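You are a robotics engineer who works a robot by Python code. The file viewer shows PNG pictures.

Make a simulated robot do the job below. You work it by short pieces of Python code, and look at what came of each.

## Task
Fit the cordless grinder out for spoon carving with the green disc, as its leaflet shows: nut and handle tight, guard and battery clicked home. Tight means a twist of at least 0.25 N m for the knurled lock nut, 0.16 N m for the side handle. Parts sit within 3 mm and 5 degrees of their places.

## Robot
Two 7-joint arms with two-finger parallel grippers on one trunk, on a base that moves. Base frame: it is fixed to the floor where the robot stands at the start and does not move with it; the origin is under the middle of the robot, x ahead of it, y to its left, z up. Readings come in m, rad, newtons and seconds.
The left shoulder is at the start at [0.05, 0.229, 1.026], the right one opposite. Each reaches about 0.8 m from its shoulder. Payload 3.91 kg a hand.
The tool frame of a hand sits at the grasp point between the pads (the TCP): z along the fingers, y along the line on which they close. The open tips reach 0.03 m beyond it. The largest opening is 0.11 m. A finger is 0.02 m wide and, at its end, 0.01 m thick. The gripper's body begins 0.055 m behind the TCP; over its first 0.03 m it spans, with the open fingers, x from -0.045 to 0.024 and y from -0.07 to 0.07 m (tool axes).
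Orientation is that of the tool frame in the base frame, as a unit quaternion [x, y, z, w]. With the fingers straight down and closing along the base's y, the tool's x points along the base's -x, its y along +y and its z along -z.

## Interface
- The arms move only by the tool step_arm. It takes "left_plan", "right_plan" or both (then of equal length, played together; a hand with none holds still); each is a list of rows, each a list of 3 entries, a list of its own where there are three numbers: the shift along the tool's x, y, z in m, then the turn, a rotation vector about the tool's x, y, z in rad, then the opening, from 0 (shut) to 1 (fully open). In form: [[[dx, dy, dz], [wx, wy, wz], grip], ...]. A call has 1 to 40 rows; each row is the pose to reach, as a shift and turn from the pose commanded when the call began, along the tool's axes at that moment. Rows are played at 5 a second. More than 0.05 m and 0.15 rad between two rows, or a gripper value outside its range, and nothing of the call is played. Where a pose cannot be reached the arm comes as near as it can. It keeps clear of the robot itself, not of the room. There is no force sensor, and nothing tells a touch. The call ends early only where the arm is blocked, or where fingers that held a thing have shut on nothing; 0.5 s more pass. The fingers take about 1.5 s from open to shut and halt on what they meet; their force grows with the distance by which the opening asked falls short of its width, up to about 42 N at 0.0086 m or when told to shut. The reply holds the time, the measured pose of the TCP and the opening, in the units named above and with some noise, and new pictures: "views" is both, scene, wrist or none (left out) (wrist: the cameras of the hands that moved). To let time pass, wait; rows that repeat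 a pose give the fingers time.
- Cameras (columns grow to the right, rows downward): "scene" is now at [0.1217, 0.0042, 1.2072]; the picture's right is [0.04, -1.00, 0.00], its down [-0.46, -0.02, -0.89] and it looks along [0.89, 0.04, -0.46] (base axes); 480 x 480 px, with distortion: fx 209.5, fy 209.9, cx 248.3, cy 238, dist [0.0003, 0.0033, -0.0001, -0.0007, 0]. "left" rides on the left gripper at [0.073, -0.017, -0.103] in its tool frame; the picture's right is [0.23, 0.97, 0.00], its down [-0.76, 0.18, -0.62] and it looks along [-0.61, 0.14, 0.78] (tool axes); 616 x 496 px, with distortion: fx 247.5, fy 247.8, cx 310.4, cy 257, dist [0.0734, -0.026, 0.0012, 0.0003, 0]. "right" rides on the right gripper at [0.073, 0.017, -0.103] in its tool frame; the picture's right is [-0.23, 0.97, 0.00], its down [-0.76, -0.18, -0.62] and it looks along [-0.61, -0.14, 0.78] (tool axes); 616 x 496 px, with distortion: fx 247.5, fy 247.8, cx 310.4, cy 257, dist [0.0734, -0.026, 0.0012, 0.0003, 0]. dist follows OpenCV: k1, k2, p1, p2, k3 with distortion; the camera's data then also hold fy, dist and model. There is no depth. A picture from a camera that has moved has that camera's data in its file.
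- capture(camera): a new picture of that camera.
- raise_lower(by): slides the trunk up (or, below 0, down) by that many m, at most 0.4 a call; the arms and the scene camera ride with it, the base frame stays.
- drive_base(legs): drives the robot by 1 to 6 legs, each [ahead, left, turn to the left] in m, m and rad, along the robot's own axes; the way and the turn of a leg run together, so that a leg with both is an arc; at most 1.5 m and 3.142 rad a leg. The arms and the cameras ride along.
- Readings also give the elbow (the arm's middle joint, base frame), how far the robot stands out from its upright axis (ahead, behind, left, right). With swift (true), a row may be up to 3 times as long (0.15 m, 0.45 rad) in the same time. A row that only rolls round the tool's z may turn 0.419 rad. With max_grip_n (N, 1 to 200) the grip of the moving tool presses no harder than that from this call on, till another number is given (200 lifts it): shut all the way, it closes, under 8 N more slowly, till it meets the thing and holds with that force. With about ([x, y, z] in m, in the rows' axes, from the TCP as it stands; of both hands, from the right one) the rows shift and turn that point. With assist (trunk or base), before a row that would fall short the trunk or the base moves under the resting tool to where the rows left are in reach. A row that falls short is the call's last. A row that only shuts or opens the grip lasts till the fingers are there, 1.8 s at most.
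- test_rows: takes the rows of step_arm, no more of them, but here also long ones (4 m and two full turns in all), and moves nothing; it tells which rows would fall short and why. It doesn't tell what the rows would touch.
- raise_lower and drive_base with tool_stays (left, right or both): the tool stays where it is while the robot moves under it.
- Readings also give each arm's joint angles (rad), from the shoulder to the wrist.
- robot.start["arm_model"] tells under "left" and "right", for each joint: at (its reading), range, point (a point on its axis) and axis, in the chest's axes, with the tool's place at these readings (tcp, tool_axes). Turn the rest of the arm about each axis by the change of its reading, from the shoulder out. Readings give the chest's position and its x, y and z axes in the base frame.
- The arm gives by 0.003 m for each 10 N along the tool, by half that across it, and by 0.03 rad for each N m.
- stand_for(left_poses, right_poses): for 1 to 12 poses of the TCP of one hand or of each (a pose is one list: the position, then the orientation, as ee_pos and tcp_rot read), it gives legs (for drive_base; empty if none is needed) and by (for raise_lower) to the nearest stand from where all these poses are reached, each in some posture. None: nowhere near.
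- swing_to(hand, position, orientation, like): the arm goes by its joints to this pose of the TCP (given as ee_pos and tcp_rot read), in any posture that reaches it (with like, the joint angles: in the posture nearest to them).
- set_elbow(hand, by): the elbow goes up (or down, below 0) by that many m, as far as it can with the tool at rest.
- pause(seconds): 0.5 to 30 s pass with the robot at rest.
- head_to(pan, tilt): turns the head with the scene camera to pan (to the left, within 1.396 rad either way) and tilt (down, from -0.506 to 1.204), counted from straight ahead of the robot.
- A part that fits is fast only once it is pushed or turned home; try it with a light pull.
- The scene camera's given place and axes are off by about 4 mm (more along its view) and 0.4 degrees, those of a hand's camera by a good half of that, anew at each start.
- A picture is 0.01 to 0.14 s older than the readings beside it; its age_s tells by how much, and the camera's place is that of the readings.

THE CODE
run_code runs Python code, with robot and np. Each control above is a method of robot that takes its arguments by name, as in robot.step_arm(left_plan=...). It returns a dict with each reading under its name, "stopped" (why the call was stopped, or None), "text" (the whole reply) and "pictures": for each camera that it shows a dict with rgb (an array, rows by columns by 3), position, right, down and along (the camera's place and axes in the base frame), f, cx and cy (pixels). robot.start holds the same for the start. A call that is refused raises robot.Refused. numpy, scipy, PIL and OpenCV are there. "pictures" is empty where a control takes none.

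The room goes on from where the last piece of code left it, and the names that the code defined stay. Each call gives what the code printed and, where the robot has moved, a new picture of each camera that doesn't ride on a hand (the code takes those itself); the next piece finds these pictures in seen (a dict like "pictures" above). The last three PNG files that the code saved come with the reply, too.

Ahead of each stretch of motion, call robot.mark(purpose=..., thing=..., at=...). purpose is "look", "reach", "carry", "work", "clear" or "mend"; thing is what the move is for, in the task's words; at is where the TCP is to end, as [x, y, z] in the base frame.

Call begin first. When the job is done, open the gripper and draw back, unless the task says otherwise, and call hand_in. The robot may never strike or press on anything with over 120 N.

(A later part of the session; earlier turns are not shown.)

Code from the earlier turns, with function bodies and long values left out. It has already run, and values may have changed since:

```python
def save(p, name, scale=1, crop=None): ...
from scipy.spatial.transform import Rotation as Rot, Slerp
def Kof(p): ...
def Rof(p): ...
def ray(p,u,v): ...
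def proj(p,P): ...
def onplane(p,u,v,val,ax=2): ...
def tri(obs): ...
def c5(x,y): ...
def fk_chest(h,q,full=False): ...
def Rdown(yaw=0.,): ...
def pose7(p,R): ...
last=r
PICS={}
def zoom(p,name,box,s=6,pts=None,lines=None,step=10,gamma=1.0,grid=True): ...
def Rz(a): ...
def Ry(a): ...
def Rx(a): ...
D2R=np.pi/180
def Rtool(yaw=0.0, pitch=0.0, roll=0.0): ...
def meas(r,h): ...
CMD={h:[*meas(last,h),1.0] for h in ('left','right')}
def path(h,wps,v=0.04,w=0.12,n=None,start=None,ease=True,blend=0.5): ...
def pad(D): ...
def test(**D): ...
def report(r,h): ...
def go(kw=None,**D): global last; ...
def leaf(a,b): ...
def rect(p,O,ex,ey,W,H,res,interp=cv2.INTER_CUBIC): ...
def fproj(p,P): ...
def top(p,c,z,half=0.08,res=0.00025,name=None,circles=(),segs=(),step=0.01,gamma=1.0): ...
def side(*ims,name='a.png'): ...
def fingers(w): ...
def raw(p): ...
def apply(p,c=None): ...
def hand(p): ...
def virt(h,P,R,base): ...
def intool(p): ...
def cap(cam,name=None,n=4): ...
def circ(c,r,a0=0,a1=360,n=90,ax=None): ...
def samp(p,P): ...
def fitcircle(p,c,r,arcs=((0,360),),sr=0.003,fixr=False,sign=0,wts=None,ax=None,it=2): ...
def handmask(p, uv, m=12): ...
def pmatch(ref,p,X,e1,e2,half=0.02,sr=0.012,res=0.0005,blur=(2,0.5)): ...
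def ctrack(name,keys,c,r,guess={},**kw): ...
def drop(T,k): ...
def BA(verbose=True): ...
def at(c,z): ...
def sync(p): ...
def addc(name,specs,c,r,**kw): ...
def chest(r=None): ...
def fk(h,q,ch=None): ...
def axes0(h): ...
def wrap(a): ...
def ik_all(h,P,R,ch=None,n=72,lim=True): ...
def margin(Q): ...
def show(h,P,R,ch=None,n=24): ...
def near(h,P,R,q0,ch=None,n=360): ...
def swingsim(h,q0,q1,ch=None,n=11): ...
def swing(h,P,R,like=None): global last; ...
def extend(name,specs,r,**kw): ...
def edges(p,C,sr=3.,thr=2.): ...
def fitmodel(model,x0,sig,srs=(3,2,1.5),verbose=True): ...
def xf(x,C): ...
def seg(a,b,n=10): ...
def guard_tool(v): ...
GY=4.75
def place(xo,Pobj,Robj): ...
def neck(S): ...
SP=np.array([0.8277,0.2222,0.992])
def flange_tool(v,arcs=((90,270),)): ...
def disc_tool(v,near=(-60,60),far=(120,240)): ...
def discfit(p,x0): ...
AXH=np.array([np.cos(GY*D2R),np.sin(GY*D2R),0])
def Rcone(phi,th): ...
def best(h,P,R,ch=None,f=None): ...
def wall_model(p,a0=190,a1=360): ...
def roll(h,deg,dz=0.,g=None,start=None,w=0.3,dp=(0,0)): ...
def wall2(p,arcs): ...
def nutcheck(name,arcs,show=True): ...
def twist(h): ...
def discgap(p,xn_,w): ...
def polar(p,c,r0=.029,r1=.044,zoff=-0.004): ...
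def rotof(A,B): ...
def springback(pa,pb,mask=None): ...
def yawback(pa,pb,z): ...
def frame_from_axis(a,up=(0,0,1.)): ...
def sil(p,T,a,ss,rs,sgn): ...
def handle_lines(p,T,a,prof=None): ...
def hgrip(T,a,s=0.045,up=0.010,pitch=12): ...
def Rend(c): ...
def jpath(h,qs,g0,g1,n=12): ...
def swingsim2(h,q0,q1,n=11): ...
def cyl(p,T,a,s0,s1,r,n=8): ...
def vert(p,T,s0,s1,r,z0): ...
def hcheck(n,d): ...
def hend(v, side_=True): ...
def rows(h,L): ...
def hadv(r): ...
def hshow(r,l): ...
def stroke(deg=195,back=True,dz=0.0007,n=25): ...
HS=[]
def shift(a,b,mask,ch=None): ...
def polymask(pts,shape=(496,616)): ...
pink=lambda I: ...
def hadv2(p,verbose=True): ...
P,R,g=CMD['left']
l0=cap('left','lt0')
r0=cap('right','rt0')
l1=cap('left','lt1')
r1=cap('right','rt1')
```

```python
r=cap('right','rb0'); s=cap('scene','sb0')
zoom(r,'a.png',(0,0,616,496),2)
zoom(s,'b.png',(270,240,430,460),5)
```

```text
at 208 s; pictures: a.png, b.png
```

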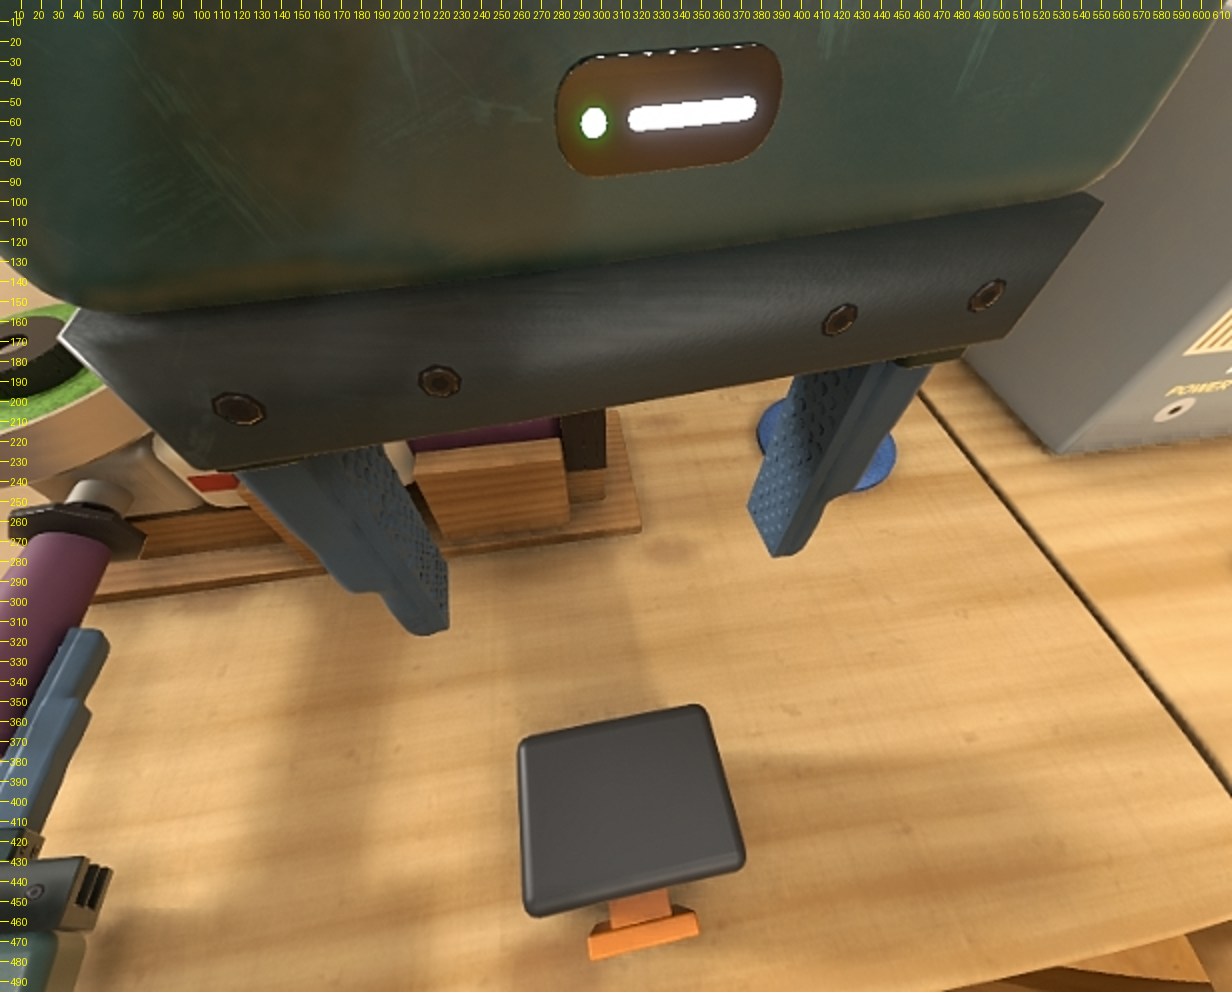

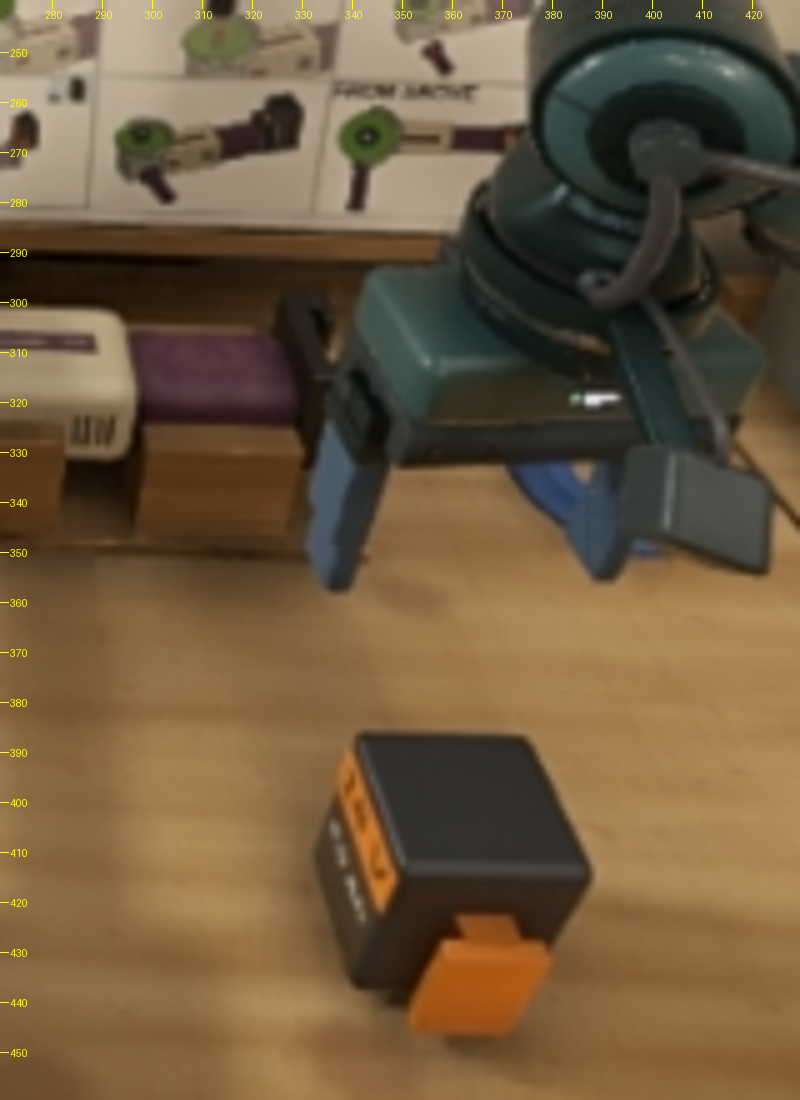

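```python
SL=np.array([0.85,-0.04,0.955]); BT=np.array([0.63,-0.04,0.91])
def vis(X,rad=0.04):
    out=[]
    for k,p in PICS.items():
        if p.get('cam')=='scene': continue
        d=(X-p['position'])@p['along']
        if d<0.03: continue
        u,v=proj(p,X)[0]
        if 15<u<600 and 225<v<490: out.append((round(float(np.linalg.norm(X-p['position'])),3),k,int(u),int(v),np.round(p['position'],2)))
    return sorted(out,key=lambda t:t[0])
for t in vis(SL): print(t)
print()
for t in vis(BT): print(t)
```

```text
(0.18, 'r26', 80, 274, array([0.74, 0.05, 1.07]))
(0.273, 'r11', 583, 231, array([0.76, 0.17, 1.11]))
(0.274, 'r10', 580, 231, array([0.76, 0.17, 1.11]))
(0.275, 'r12', 583, 232, array([0.76, 0.17, 1.11]))
(0.286, 'r9', 561, 245, array([0.76, 0.17, 1.13]))
(0.304, 'r13', 536, 268, array([0.76, 0.17, 1.16]))
(0.312, 'r8', 519, 275, array([0.76, 0.17, 1.16]))
(0.41, 'r6', 126, 249, array([ 0.56, -0.16,  1.22]))
(0.493, 'l6', 491, 339, array([0.66, 0.4 , 1.06]))
(0.493, 'l7', 491, 339, array([0.66, 0.4 , 1.06]))
(0.493, 'l8', 490, 339, array([0.66, 0.4 , 1.06]))
(0.493, 'l9', 491, 339, array([0.66, 0.4 , 1.06]))
(0.494, 'l10', 488, 338, array([0.66, 0.4 , 1.06]))
(0.494, 'l11', 488, 338, array([0.66, 0.4 , 1.06]))
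(0.494, 'l12', 488, 338, array([0.66, 0.4 , 1.06]))
(0.494, 'l13', 488, 338, array([0.66, 0.4 , 1.06]))
(0.494, 'l14', 488, 339, array([0.66, 0.4 , 1.06]))
(0.494, 'l16', 488, 339, array([0.66, 0.4 , 1.06]))
(0.494, 'l17', 488, 338, array([0.66, 0.4 , 1.06]))
(0.494, 'l18', 488, 339, array([0.66, 0.4 , 1.06]))
(0.494, 'l19', 488, 339, array([0.66, 0.4 , 1.06]))
(0.494, 'l22', 488, 339, array([0.66, 0.4 , 1.06]))
(0.494, 'l23', 488, 339, array([0.66, 0.4 , 1.06]))
(0.494, 'l24', 488, 339, array([0.66, 0.4 , 1.06]))
(0.494, 'l25', 488, 339, array([0.66, 0.4 , 1.06]))
(0.518, 'l39', 284, 283, array([0.72, 0.46, 0.96]))
(0.518, 'l40', 284, 283, array([0.72, 0.46, 0.96]))
(0.518, 'l41', 284, 283, array([0.72, 0.46, 0.96]))
(0.518, 'l42', 284, 283, array([0.72, 0.46, 0.96]))
(0.518, 'l43', 284, 283, array([0.72, 0.46, 0.96]))
(0.597, 'r1', 293, 263, array([ 0.53, -0.02,  1.46]))
(0.649, 'l4', 464, 285, array([0.5 , 0.21, 1.44]))
(0.65, 'l1', 464, 284, array([0.5 , 0.21, 1.44]))
(0.65, 'l3', 464, 285, array([0.5 , 0.21, 1.44]))
(0.65, 'l5', 464, 284, array([0.5 , 0.21, 1.44]))

(0.162, 'r5', 86, 351, array([ 0.56, -0.16,  1.  ]))
(0.217, 'r26', 435, 259, array([0.74, 0.05, 1.07]))
(0.227, 'r47', 318, 428, array([ 0.62, -0.03,  1.14]))
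(0.227, 'rt0', 321, 430, array([ 0.62, -0.03,  1.14]))
(0.227, 'rt1', 321, 430, array([ 0.62, -0.03,  1.14]))
(0.227, 'rb0', 321, 430, array([ 0.62, -0.03,  1.14]))
(0.228, 'r48', 319, 429, array([ 0.62, -0.03,  1.14]))
(0.228, 'rh0', 319, 429, array([ 0.62, -0.03,  1.14]))
(0.228, 'rh1', 319, 428, array([ 0.62, -0.03,  1.14]))
(0.293, 'r7', 282, 433, array([ 0.62, -0.06,  1.2 ]))
(0.341, 'r6', 169, 439, array([ 0.56, -0.16,  1.22]))
(0.349, 'r13', 442, 368, array([0.76, 0.17, 1.16]))
(0.355, 'r8', 538, 473, array([0.76, 0.17, 1.16]))
(0.555, 'r1', 307, 370, array([ 0.53, -0.02,  1.46]))
(0.602, 'l1', 461, 405, array([0.5 , 0.21, 1.44]))
(0.602, 'l3', 461, 405, array([0.5 , 0.21, 1.44]))
(0.602, 'l4', 461, 405, array([0.5 , 0.21, 1.44]))
(0.602, 'l5', 461, 405, array([0.5 , 0.21, 1.44]))
at 208 s; pictures: none, as the robot has not moved
```

```python
side(zoom(PICS['r26'],None,(0,200,200,340),5,gamma=.5),zoom(PICS['r13'],None,(470,215,590,355),5,gamma=.5),name='a.png')
side(zoom(PICS['r6'],None,(80,210,190,310),8,gamma=.5),zoom(PICS['r1'],None,(265,235,325,295),13,gamma=.5),name='b.png')
side(zoom(PICS['r5'],None,(0,230,240,440),4,gamma=.6),zoom(PICS['rb0'],None,(245,340,385,490),6,gamma=.6),name='c.png')
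```

```text
at 208 s; pictures: a.png, b.png, c.png
```

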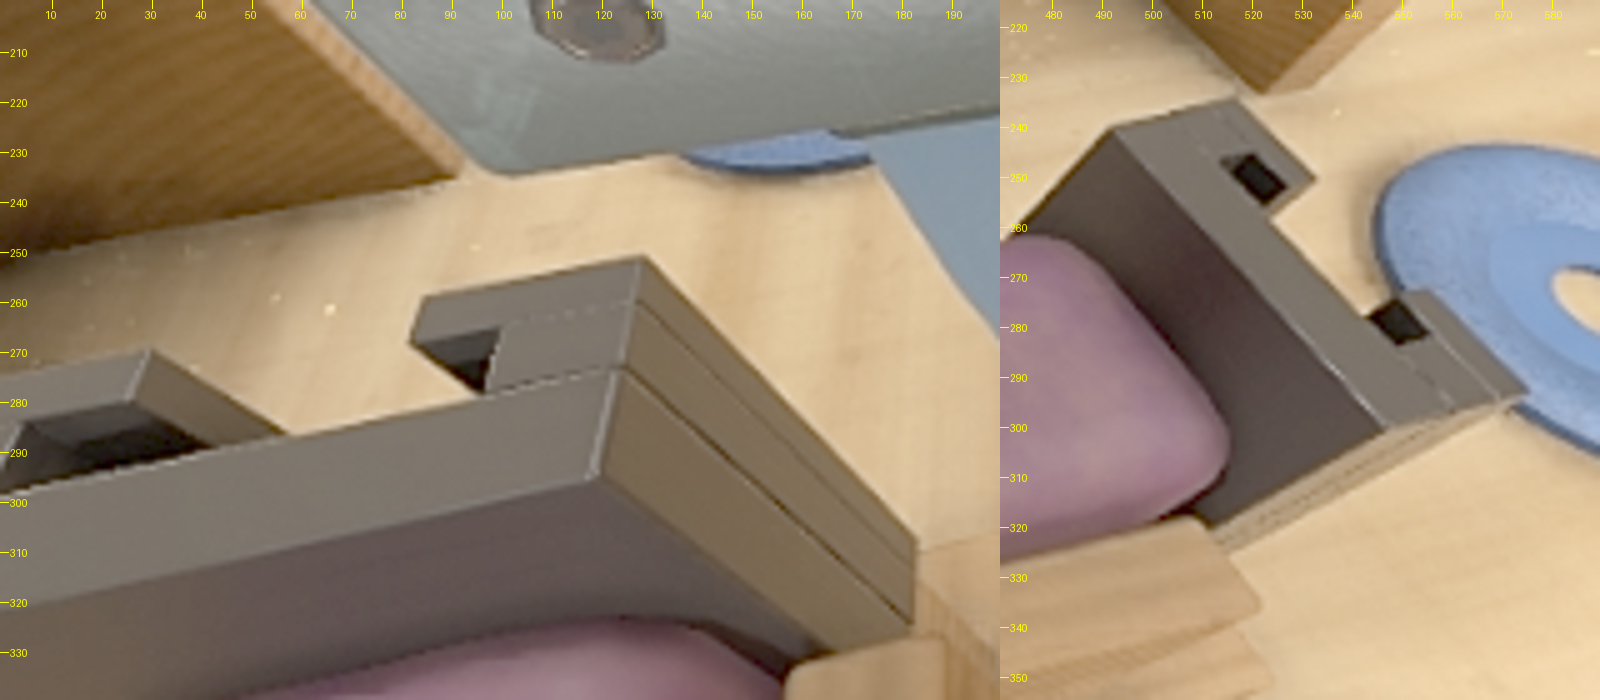

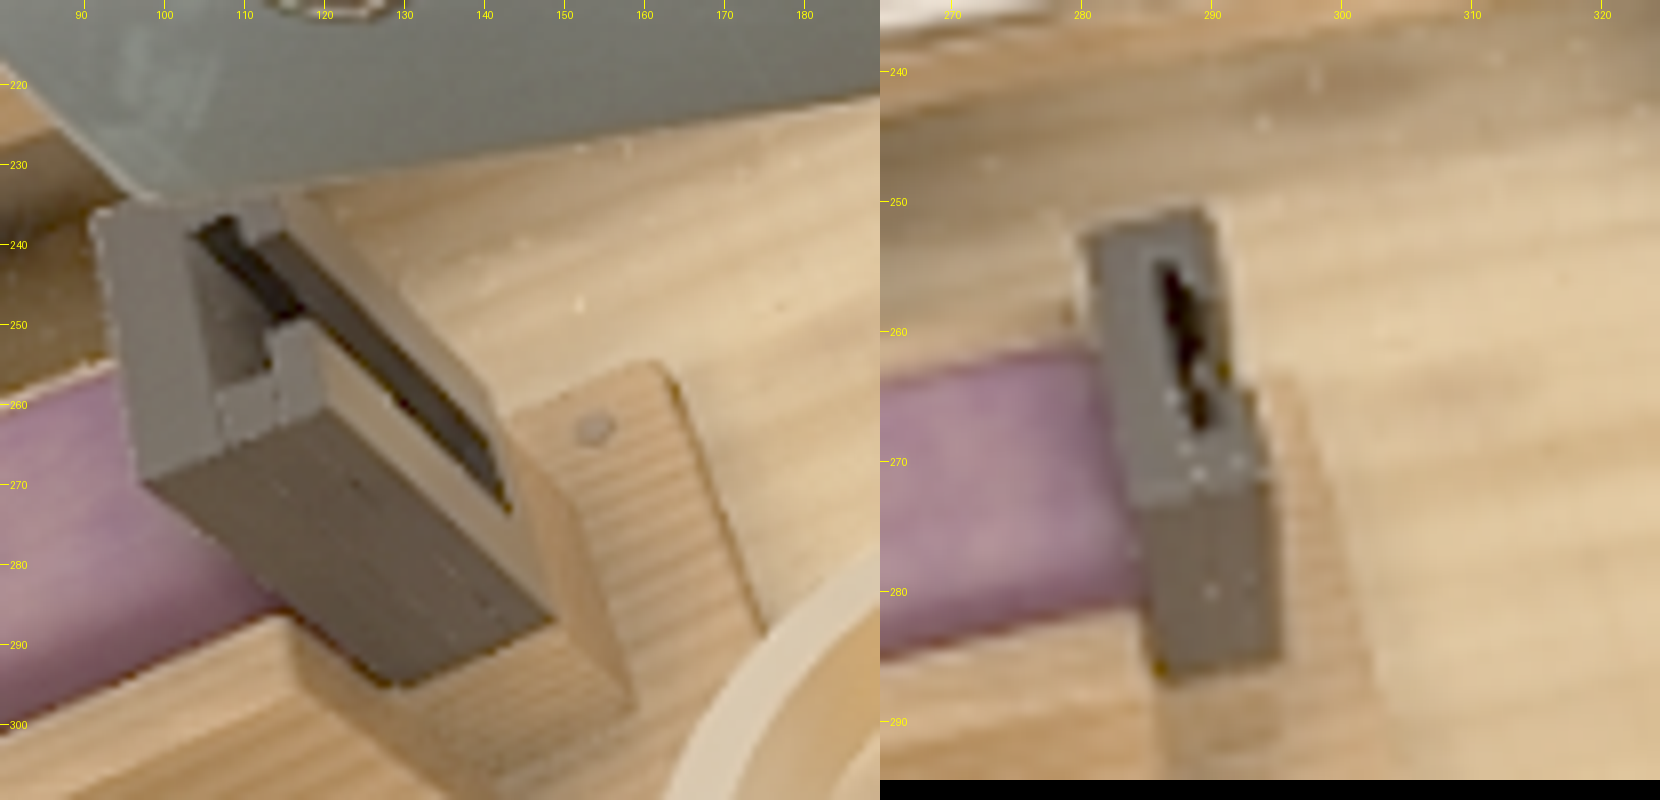

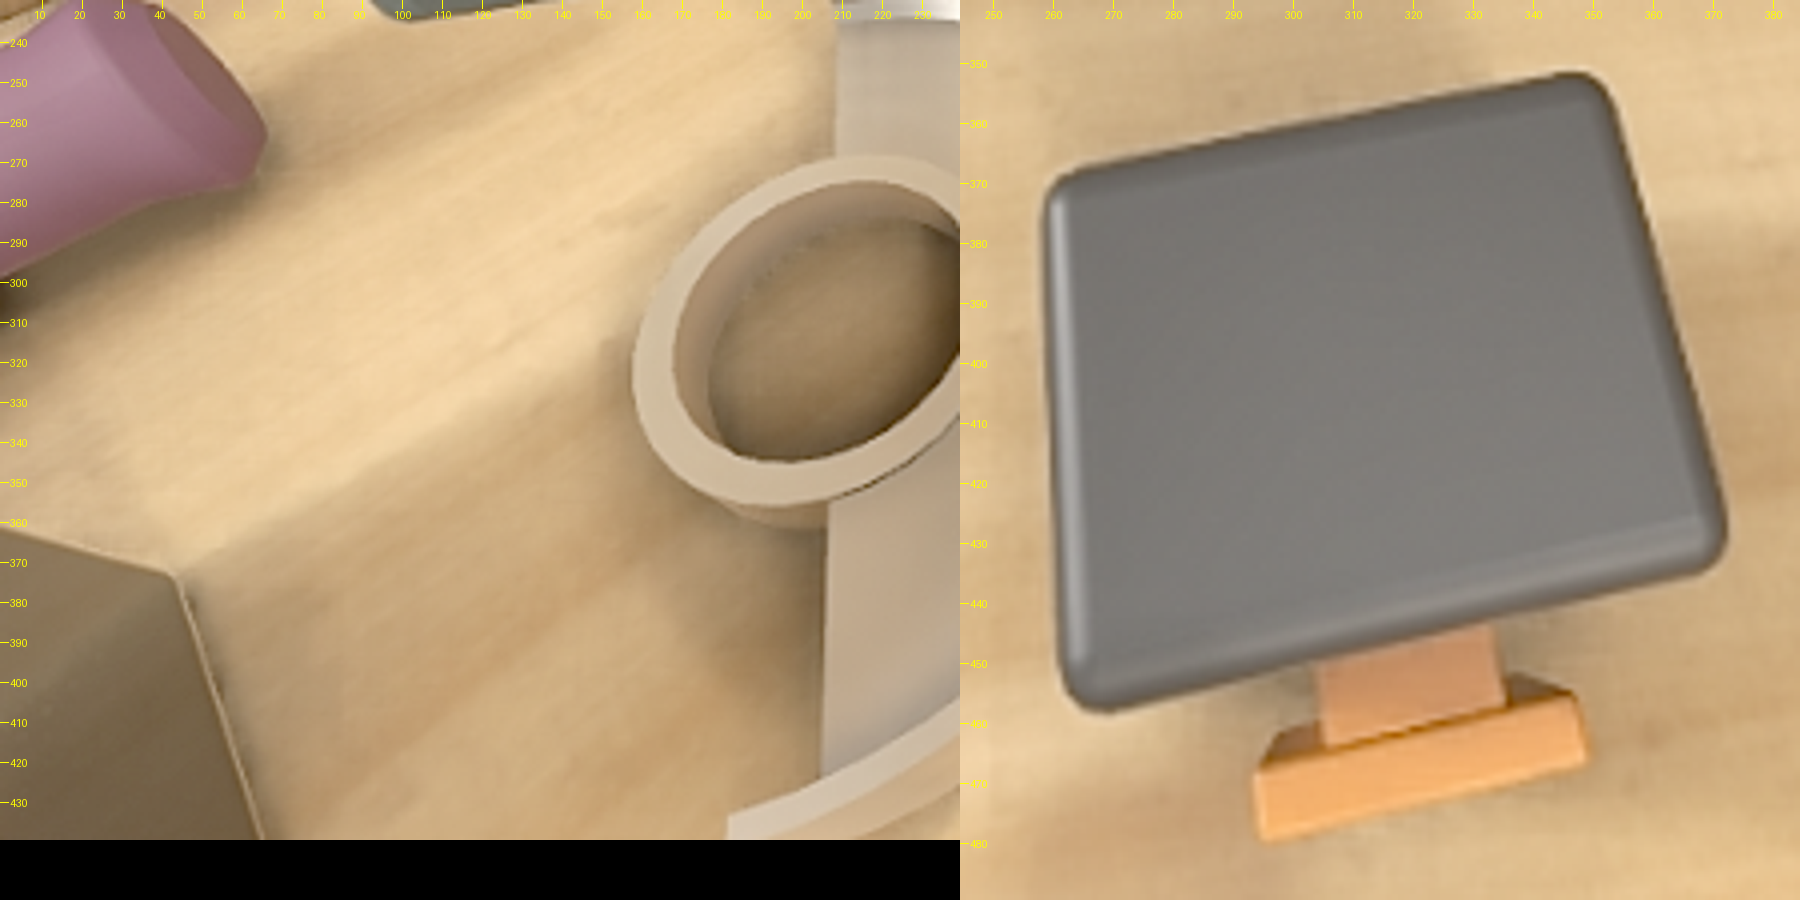

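```python
Q=PICS
def T3(name,*o):
    X,e=tri([(Q[k],u,v) for k,u,v in o]); print(name,X,e); return X
nf=T3('nf',('r26',118.5,294.5),('r13',547,300),('r8',529,306),('r6',97,269.5))
nr=T3('nr',('r26',128.5,250.5),('r13',575,293),('r8',554.5,300),('r6',120.5,260))
ff=T3('ff',('r13',492,239.5),('r8',480,247.5),('r6',91,236))
nb=T3('nr bottom',('r26',183,307),('r6',149,287),('rb0',302.5,233))
zt=(nf[2]+nr[2])/2
EY=np.array([-AXH[1],AXH[0],0])
def g(X): d=X-SP; return np.round([d@AXH*1000,d@EY*1000,X[2]*1000],1)
for n_,X in (('nf',nf),('nr',nr),('ff',ff),('nb',nb)): print(n_,g(X))
print('r26')
for u,v in ((118.5,294.5),(128.5,250.5),(84.5,259),(81.5,268.3),(99.8,265),(96,278.5),(29.5,269.3),(24.5,279.5),(4,283.8)): print((u,v),g(onplane(Q['r26'],u,v,zt)))
print('r13')
for u,v in ((547,300),(575,293),(492,239.5),(516.5,234),(532.5,250),(527,251),(521,245),(513,247),(556,272),(549.5,273.5),(557,281),(548.5,283.5)): print((u,v),g(onplane(Q['r13'],u,v,zt)))
a=T3('rail',('r7',261.3,465),('r6',146.5,477),('rb0',293.3,467.7))
b=T3('rail',('r7',262.7,474.5),('r6',149,484),('rb0',294.7,479.7))
c=T3('rail',('r7',304.7,458.7),('r6',189.5,452),('rb0',349.5,466.3))
d=T3('rail',('r7',303,449.5),('r6',187.3,446.5),('rb0',347.3,455))
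side(zoom(Q['r6'],None,(100,370,230,496),6,gamma=.6),zoom(Q['r13'],None,(390,310,510,430),6,gamma=.6),name='a.png')
side(zoom(Q['r26'],None,(360,200,530,330),5,gamma=.6),zoom(Q['r8'],None,(470,400,616,496),6,gamma=.6),name='b.png')
```

```text
nf [ 0.818  -0.0149  0.9688] [array([-1.3,  1.3]), array([1.6, 0.1]), array([-0.5, -0.5]), array([0.3, 0.5])]
nr [ 0.8201 -0.0389  0.9684] [array([-1.1,  2.1]), array([1.7, 0. ]), array([ 0.3, -0.6]), array([0.3, 0.5])]
ff [ 0.8768 -0.0097  0.9696] [array([ 1.1, -0.5]), array([-0.8, -0.6]), array([0.1, 0.8])]
nr bottom [ 0.8191 -0.0381  0.902 ] [array([-0.6,  0.8]), array([-0.8,  0.3]), array([1.2, 0.2])]
nf [ -29.3 -235.5  968.8]
nr [ -29.1 -259.6  968.4]
ff [  29.7 -235.2  969.6]
nb [ -30.1 -258.7  902. ]
r26
(118.5, 294.5) [ -29.6 -236.1  968.6]
(128.5, 250.5) [ -29.5 -260.7  968.6]
(84.5, 259) [ -10.5 -260.6  968.6]
(81.5, 268.3) [ -10.6 -255.1  968.6]
(99.8, 265) [ -18.2 -255.   968.6]
(96, 278.5) [ -18.4 -247.4  968.6]
(29.5, 269.3) [  12.  -260.7  968.6]
(24.5, 279.5) [  12.1 -255.1  968.6]
(4, 283.8) [  20.  -255.   968.6]
r13
(547, 300) [ -28.9 -234.6  968.6]
(575, 293) [ -28.9 -258.2  968.6]
(492, 239.5) [  29.9 -234.9  968.6]
(516.5, 234) [  30.1 -258.8  968.6]
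(532.5, 250) [  11.9 -258.6  968.6]
(527, 251) [  12.1 -253.7  968.6]
(521, 245) [  18.7 -253.7  968.6]
(513, 247) [  18.5 -245.9  968.6]
(556, 272) [ -10.5 -259.6  968.6]
(549.5, 273.5) [ -10.5 -253.9  968.6]
(557, 281) [ -17.4 -254.   968.6]
(548.5, 283.5) [ -17.7 -246.3  968.6]
rail [ 0.6122 -0.0204  0.9141] [array([-1.1,  0.1]), array([ 0.6, -1.1]), array([0.7, 1.2])]
rail [ 0.6065 -0.0211  0.9127] [array([-1.2, -0.2]), array([ 0.6, -0.9]), array([0.8, 1.5])]
rail [ 0.6107 -0.0569  0.9138] [array([-1.2, -0.3]), array([ 0.5, -0.7]), array([1. , 1.3])]
rail [ 0.6161 -0.0563  0.9141] [array([-1.2,  0.5]), array([ 0.6, -1.5]), array([0.8, 1.3])]
at 208 s; pictures: a.png, b.png
```

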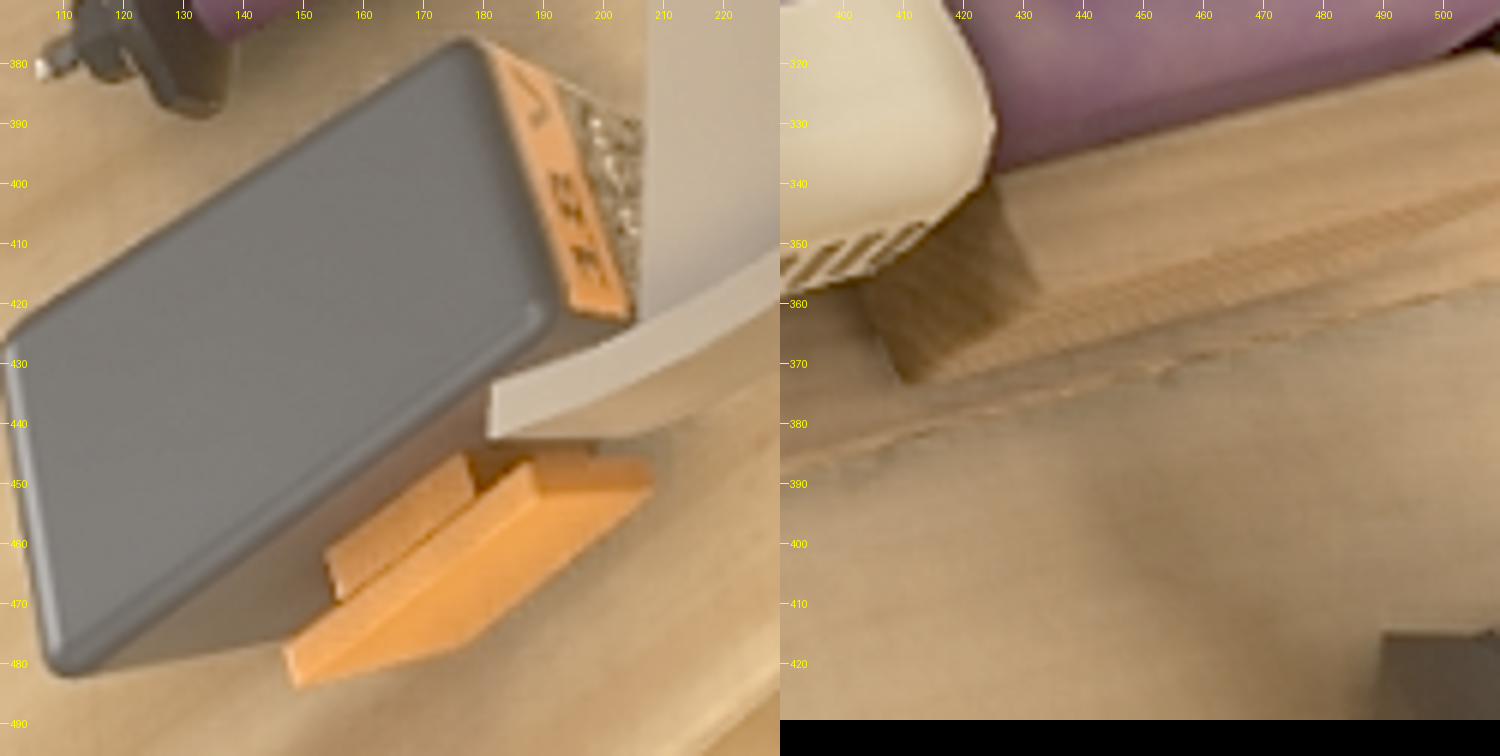

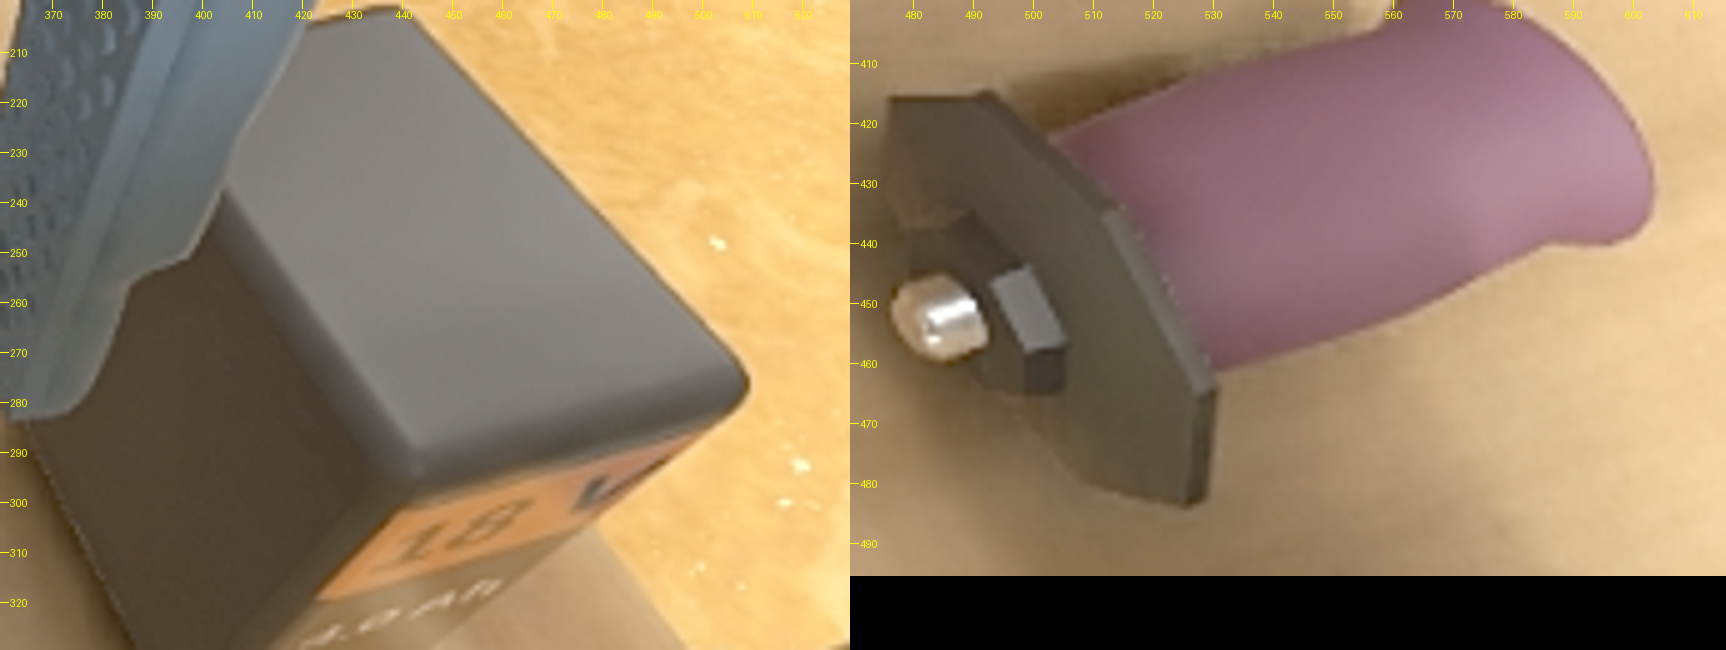

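```python
p=Q['rb0']
for z in (0.9138,):
    pts=[onplane(p,u,v,z) for u,v in ((293.3,467.7),(294.7,479.7),(349.5,466.3),(347.3,455))]; print(np.array(pts))
for z in (0.925,0.93,0.935):
    pts=np.array([onplane(p,u,v,z) for u,v in ((258,380),(260.7,445),(275,457.2),(362,436.3),(369.8,420),(355.3,365),(340,352.5),(270,366.5))])
    ang=lambda a,b:np.degrees(np.arctan2(*(b-a)[[1,0]]))
    print(z,[round(ang(pts[i],pts[i+1]),1) for i in (0,2,4,6)]); print(pts)
T3('top corner',('r26',442,293),('rb0',261,372),('r6',102,427))
T3('top corner2',('r26',506,275),('rb0',265,452),('r6',110,477))
T3('top corner3',('rb0',368,428),('r6',189,422))
T3('rail bottom',('r6',208.5,451),('sb0',371,446.5))
T3('rail bottom',('r6',177,476.5),('sb0',351.5,446))
T3('rail top',('r6',189.5,452),('sb0',380,431))
T3('rail top',('r6',149,484),('sb0',358.5,430.5))
zoom(Q['sb0'],'a.png',(325,380,395,455),12,gamma=.6)
zoom(Q['r6'],'b.png',(140,430,215,490),14,gamma=.7)
```

```text
[[ 0.6127 -0.02    0.9138]
 [ 0.6072 -0.0207  0.9138]
 [ 0.6113 -0.0564  0.9138]
 [ 0.6167 -0.0559  0.9138]]
0.925 [np.float64(-173.4), np.float64(-83.2), np.float64(5.7), np.float64(96.6)]
[[ 0.6613  0.0044  0.925 ]
 [ 0.6251  0.0002  0.925 ]
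 [ 0.6188 -0.0091  0.925 ]
 [ 0.6255 -0.0658  0.925 ]
 [ 0.6335 -0.0728  0.925 ]
 [ 0.6666 -0.0695  0.925 ]
 [ 0.676  -0.0592  0.925 ]
 [ 0.6696 -0.0042  0.925 ]]
0.93 [np.float64(-173.4), np.float64(-83.2), np.float64(5.7), np.float64(96.6)]
[[ 0.6604  0.0036  0.93  ]
 [ 0.6251 -0.0005  0.93  ]
 [ 0.6189 -0.0097  0.93  ]
 [ 0.6255 -0.0649  0.93  ]
 [ 0.6333 -0.0718  0.93  ]
 [ 0.6657 -0.0686  0.93  ]
 [ 0.6748 -0.0585  0.93  ]
 [ 0.6685 -0.0048  0.93  ]]
0.935 [np.float64(-173.4), np.float64(-83.2), np.float64(5.7), np.float64(96.6)]
[[ 0.6596  0.0027  0.935 ]
 [ 0.6251 -0.0013  0.935 ]
 [ 0.6191 -0.0102  0.935 ]
 [ 0.6255 -0.0641  0.935 ]
 [ 0.6331 -0.0708  0.935 ]
 [ 0.6647 -0.0677  0.935 ]
 [ 0.6736 -0.0579  0.935 ]
 [ 0.6675 -0.0055  0.935 ]]
top corner [ 0.6614 -0.0009  0.9426] [array([-1.1,  0.3]), array([0.8, 2.4]), array([-1.3, -0.8])]
top corner2 [ 0.6213 -0.0056  0.9427] [array([-1.5,  0.1]), array([0.9, 1.3]), array([-1.4,  0.5])]
top corner3 [ 0.6286 -0.068   0.9374] [array([-0.2,  1.4]), array([ 0.1, -1. ])]
rail bottom [ 0.6097 -0.0571  0.8587] [array([-0., -0.]), array([0., 0.])]
rail bottom [ 0.6064 -0.022   0.8555] [array([-0.3, -0.4]), array([0.2, 0.4])]
rail top [ 0.6104 -0.0575  0.9178] [array([-0.4, -0.6]), array([0.2, 0.5])]
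rail top [ 0.6068 -0.0213  0.9153] [array([-0.7, -1.1]), array([0.4, 0.9])]
at 208 s; pictures: a.png, b.png
```

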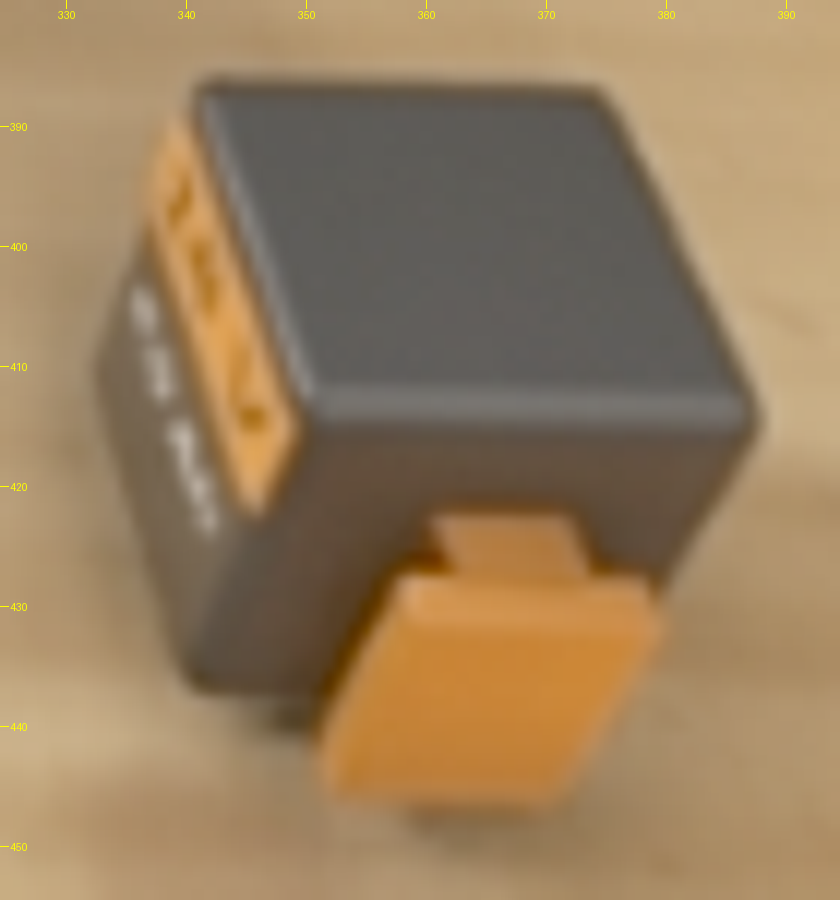

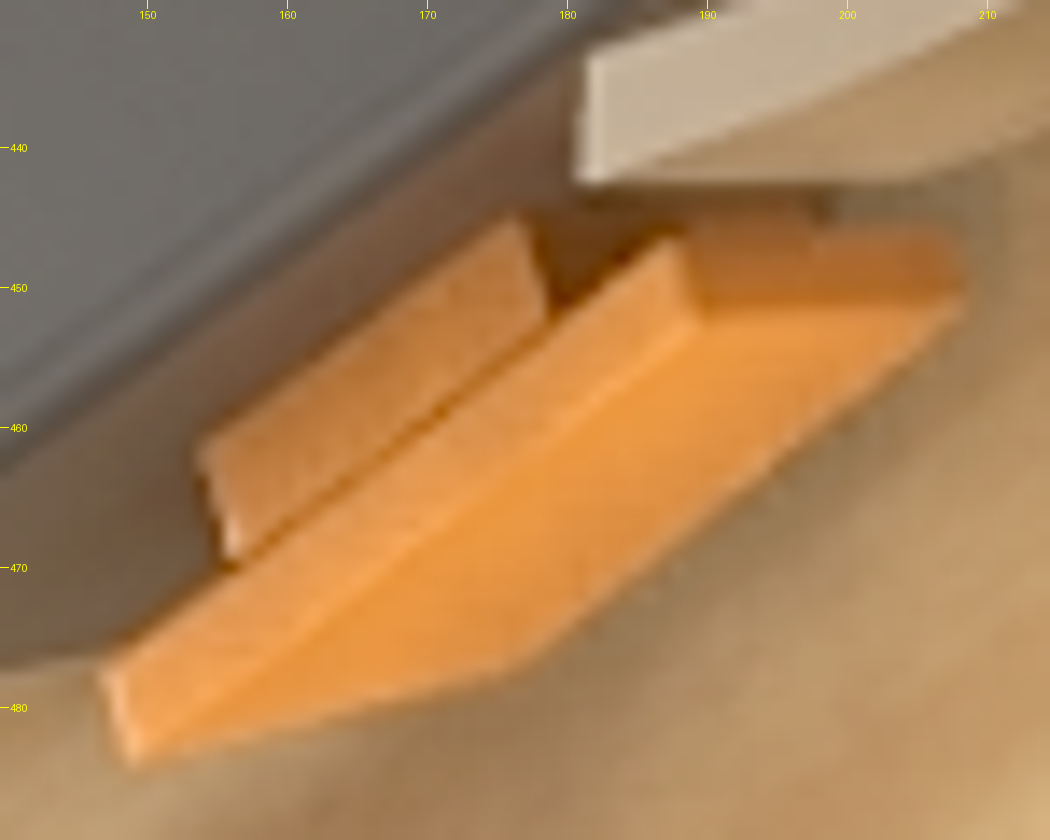

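```python
BD=dict(ht=.006,hw=.036,H=.057,x0=.0105,D=.048,W=.072,zt=.025,zb=-.064,r=.003,nw=.020)
def bat_curves(p,O,R,d=BD,body=True,rail=True):
    """visible edges of the battery; O = top centre of the rail's head; x to the body, z up"""
    c=R.T@(p['position']-O); out=[]
    lo=np.array([d['x0'],-d['W']/2,d['zb']]); hi=np.array([d['x0']+d['D'],d['W']/2,d['zt']])
    rl=np.array([-d['ht']/2,-d['hw']/2,-d['H']]); rh=np.array([d['ht']/2,d['hw']/2,0])
    def edges_(lo,hi,r,sil,tag):
        for a in range(3):
            b,e=[k for k in range(3) if k!=a]
            for sb in (0,1):
                for se in (0,1):
                    A=np.zeros(3);B=np.zeros(3);A[a]=lo[a]+r+.0012;B[a]=hi[a]-r-.0012
                    A[b]=B[b]=hi[b]-r if sb else lo[b]+r; A[e]=B[e]=hi[e]-r if se else lo[e]+r
                    n=np.cross(B-A,A-c); n/=np.linalg.norm(n); o=np.zeros(3);o[b]=2*sb-1;o[e]=2*se-1
                    if n@o<0:n=-n
                    vb=c[b]>hi[b] if sb else c[b]<lo[b]; ve=c[e]>hi[e] if se else c[e]<lo[e]
                    out.append(((tag,a,sb,se),(vb!=ve) if sil else (vb or ve),seg(A+r*n,B+r*n,14 if tag=='b' or a else 3)))
    if body: edges_(lo,hi,d['r'],True,'b')
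    if rail: edges_(rl,rh,0,False,'r')
    def hidden(X,lo,hi):
        D_=c-X; 
        with np.errstate(all='ignore'): t1=(lo-X)/D_;t2=(hi-X)/D_
        tn=np.minimum(t1,t2).max(1);tf=np.maximum(t1,t2).min(1); return (tf>tn)&(tf>0.01)&(tn<1)
    res=[]
    for k,v,C in out:
        ok=np.full(len(C),bool(v))
        ok&=~(hidden(C,lo-.0005,hi+.0005) if k[0]=='r' else hidden(C,rl-.001,rh+.001+np.array([.008,0,0])))
        res.append((k,ok,C@R.T+O))
    return res
def batmodel(ps,O0,R0,dims=(),excl=None):
    sel=[]
    for p in ps:
        S=[]
        for k,ok,C in bat_curves(p,O0,R0):
            uv=proj(p,C); H,W=p['rgb'].shape[:2]
            ok=ok&(uv[:,0]>5)&(uv[:,0]<W-6)&(uv[:,1]>5)&(uv[:,1]<H-6)
            if excl: ok&=~excl(p,k,uv)
            S.append(ok)
        sel.append(S)
    def model(x):
        d=dict(BD)
        for i,k in enumerate(dims): d[k]=x[6+i]
        out=[]
        for j,(p,S) in enumerate(zip(ps,sel)):
            O=O0+x[:3]; R=Rot.from_rotvec(x[3:6]).as_matrix()@R0
            e=x[6+len(dims)+3*j:6+len(dims)+3*j+3]
            if len(e): O=O+e
            for (k,_,C),ok in zip(bat_curves(p,O,R,d),S):
                if ok.sum()>=3: out.append((p,C[ok]))
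        return out
    return model
O0=np.array([0.6117,-0.0385,0.914]); R0=Rz(6.5*D2R)
ps=[Q[k] for k in ('rb0','r6','r7','r26','sb0')]
def excl(p,k,uv):
    if p is Q['r6']: return (uv[:,0]>179)&(uv[:,1]>392)&(uv[:,1]<444)
    if p is Q['r26']: return (uv[:,0]<425)&(uv[:,1]<288)|(uv[:,1]<205)
    return np.zeros(len(uv),bool)
dims=('ht','hw','H','x0','D','W','zt','zb')
m=batmodel(ps,O0,R0,dims,excl)
x0=[0]*6+[BD[k] for k in dims]+[0]*15
x=fitmodel(m,x0,[.003]*3+[.002,.002,.03]+[.002,.003,.005,.003,.004,.004,.005,.004]+[.0008]*15,srs=(4,3,2,1.5))
print(dict(zip(dims,x[6:14].round(4))))
def draw(p,m,x,pad=15,s=None,size=600):
    L=[C for q,C in m(x) if q is p]; uv=proj(p,np.concatenate(L)); a=uv.min(0)-pad; b=uv.max(0)+pad
    return zoom(p,None,(*a,*b),s or size/(b-a).max(),lines=L,gamma=.6)
side(*[draw(p,m,x) for p in ps[:3]]); side(*[draw(p,m,x) for p in ps[3:]],name='b.png')
```

```text
fit [-0.001  -0.0006  0.002   0.0032 -0.0037  0.0013  0.0052  0.0356  0.0595  0.0107  0.0467  0.0687  0.0278 -0.0649  0.0012  0.0008  0.0005 -0.0006 -0.0002
  0.      0.0002 -0.0008  0.0011 -0.0005  0.0003 -0.001   0.     -0.0002 -0.0003] 
  res [(14, 0.02, 0.05), (14, 0.05, 0.1), (14, 0.35, 0.35), (14, -0.12, 0.13), (3, 0.93, 0.93), (3, 0.18, 0.18), (14, -0.11, 0.11), (13, -0.4, 0.59), (14, 0.09, 0.14), (14, 0.21, 0.21), (14, 0.1, 0.1), (14, 0.01, 0.06), (14, 0.0, 0.05), (10, -0.0, 0.06), (14, 0.27, 0.41), (3, 0.18, 0.18), (3, 0.25, 0.25), (3, 0.3, 0.3), (14, 0.18, 0.18), (14, 0.07, 0.15), (14, 0.14, 0.24), (14, -0.23, 0.25), (14, 0.08, 0.09), (14, -0.21, 0.21), (14, -0.26, 0.26), (13, -0.18, 0.39), (4, -1.05, 1.05), (13, -0.04, 0.35), (14, 0.09, 0.09), (14, -0.32, 0.32), (3, 0.93, 0.93), (3, 0.32, 0.32), (3, -0.12, 0.12), (14, 0.09, 0.09), (14, 0.16, 0.2), (14, 0.11, 0.24), (14, -0.27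, 0.27), (14, 0.07, 0.07), (14, 0.2, 0.2), (14, 0.05, 0.05), (6, -0.02, 0.02), (11, 0.0, 0.2), (14, 0.0, 0.13), (14, -0.02, 0.02), (14, 0.04, 0.05), (4, 0.02, 0.05), (14, 0.04, 0.04), (9, -0.04, 0.04), (13, -0.27, 0.33), (3, 0.05, 0.05), (3, -0.41, 0.41), (3, 0.41, 0.41), (14, -0.04, 0.04), (14, -0.02, 0.17), (14, -0.14, 0.36), (14, -0.18, 0.18), (14, 1.33, 1.33), (14, 0.09, 0.14)]
{'ht': np.float64(0.0052), 'hw': np.float64(0.0356), 'H': np.float64(0.0595), 'x0': np.float64(0.0107), 'D': np.float64(0.0467), 'W': np.float64(0.0687), 'zt': np.float64(0.0278), 'zb': np.float64(-0.0649)}
at 208 s; pictures: a.png, b.png
```

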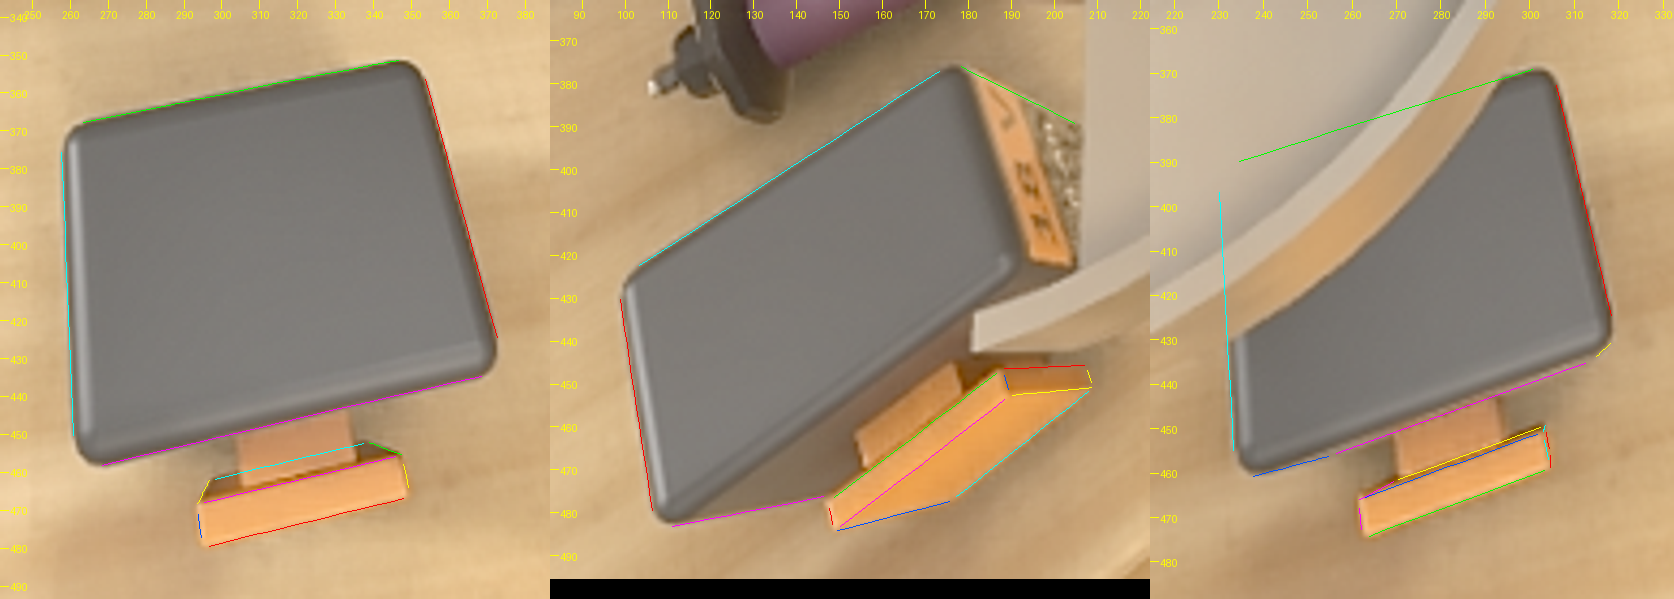

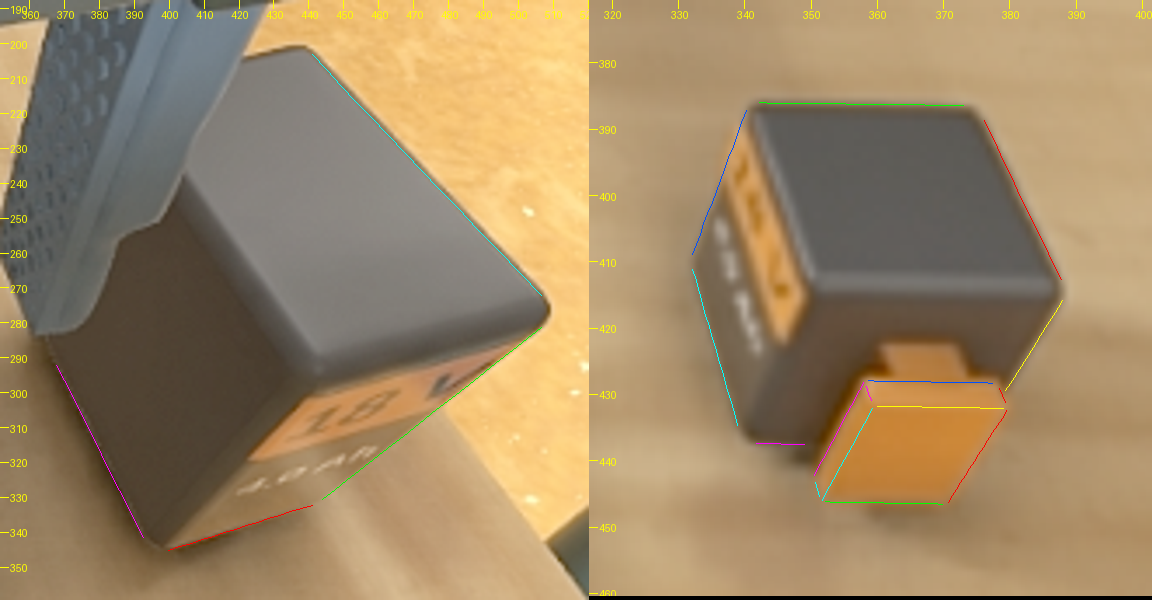

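```python
for i,k in enumerate(dims): BD[k]=float(x[6+i])
OB=O0+x[:3]+0.5*x[14:17]; RB=Rz(6.55*D2R)
PG=OB+RB@np.array([0.031,0,0.008]); RG=Rtool(6.55)
SLOT=SP+0.0005*AXH-0.2508*EY; SLOT[2]=0.9686
RS=Rtool(GY-90); PS=SLOT-0.031*EY+np.array([0,0,0.008])
print(OB,PG,SLOT,PS)
L1=path('right',[(at(PG,0.995),RG,0.85),(PG,RG,0.85)],v=0.025)
L2=path('right',[(at(PG,1.03),RG,0.),(at(PS-0.05*AXH,1.07),RS,0.),(at(PS,1.056),RS,0.)],start=(PG,RG,0.))
L3=path('right',[(at(PS,0.968),RS,0.)],start=L2[-1],n=3)
print(len(L1),len(L2))
test(right=L1+L2+L3)
P,R,_=CMD['left']
LL=[(P,R,0.6)]; LL+=path('left',[(P+0.04*R[:,0]-0.012*AXH,R,0.7),(np.array([0.66,0.29,1.03]),Rend(10),0.7)],start=LL[-1],v=0.025)
test(left=LL,right=L1)
```

```text
[ 0.6114 -0.0387  0.9163] [ 0.6422 -0.0351  0.9243] [ 0.849  -0.0277  0.9686] [ 0.8515 -0.0586  0.9766]
8 20
TEST 31 every row is in reach
TEST 10 every row is in reach
at 208 s; pictures: scene
```

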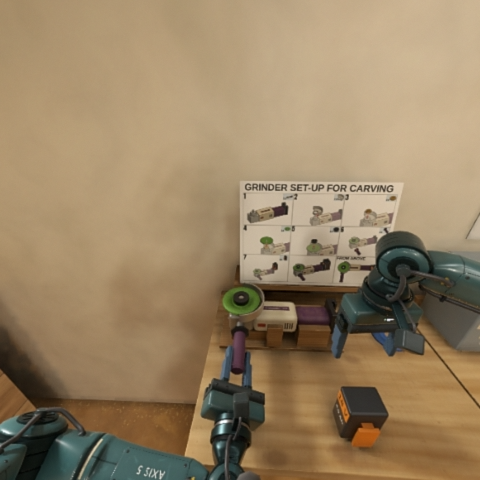

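```python
robot.mark(purpose='clear',thing='side handle',at=[0.66,0.29,1.03])
go(left=LL)
r=cap('right','rb1'); l=cap('left','lb1'); hadv2(r)
side(zoom(Q['rt1'],None,(0,230,85,290),10,gamma=.7),zoom(r,None,(0,230,85,290),10,gamma=.7),name='b.png')
zoom(l,'a.png',(0,0,616,496),2)
```

```text
left t 211.2 pos [0.6606 0.2906 1.033 ] err mm [0.6 0.6 3. ] rot err(base) mrad [-4.4 -1.5 -3.5] open 0.077 
   q [ 0.707  0.707 -1.609  2.435 -0.899 -1.696 -1.847] elbow [0.473  0.574  1.0171] chest [0.2934 0.1444 1.205 ] stopped None
boss [0.06 0.37] grip [ 2.9  -3.49] wood [ 0.16 -0.06] adv mm 4.49
at 211 s; pictures: scene, b.png, a.png
```

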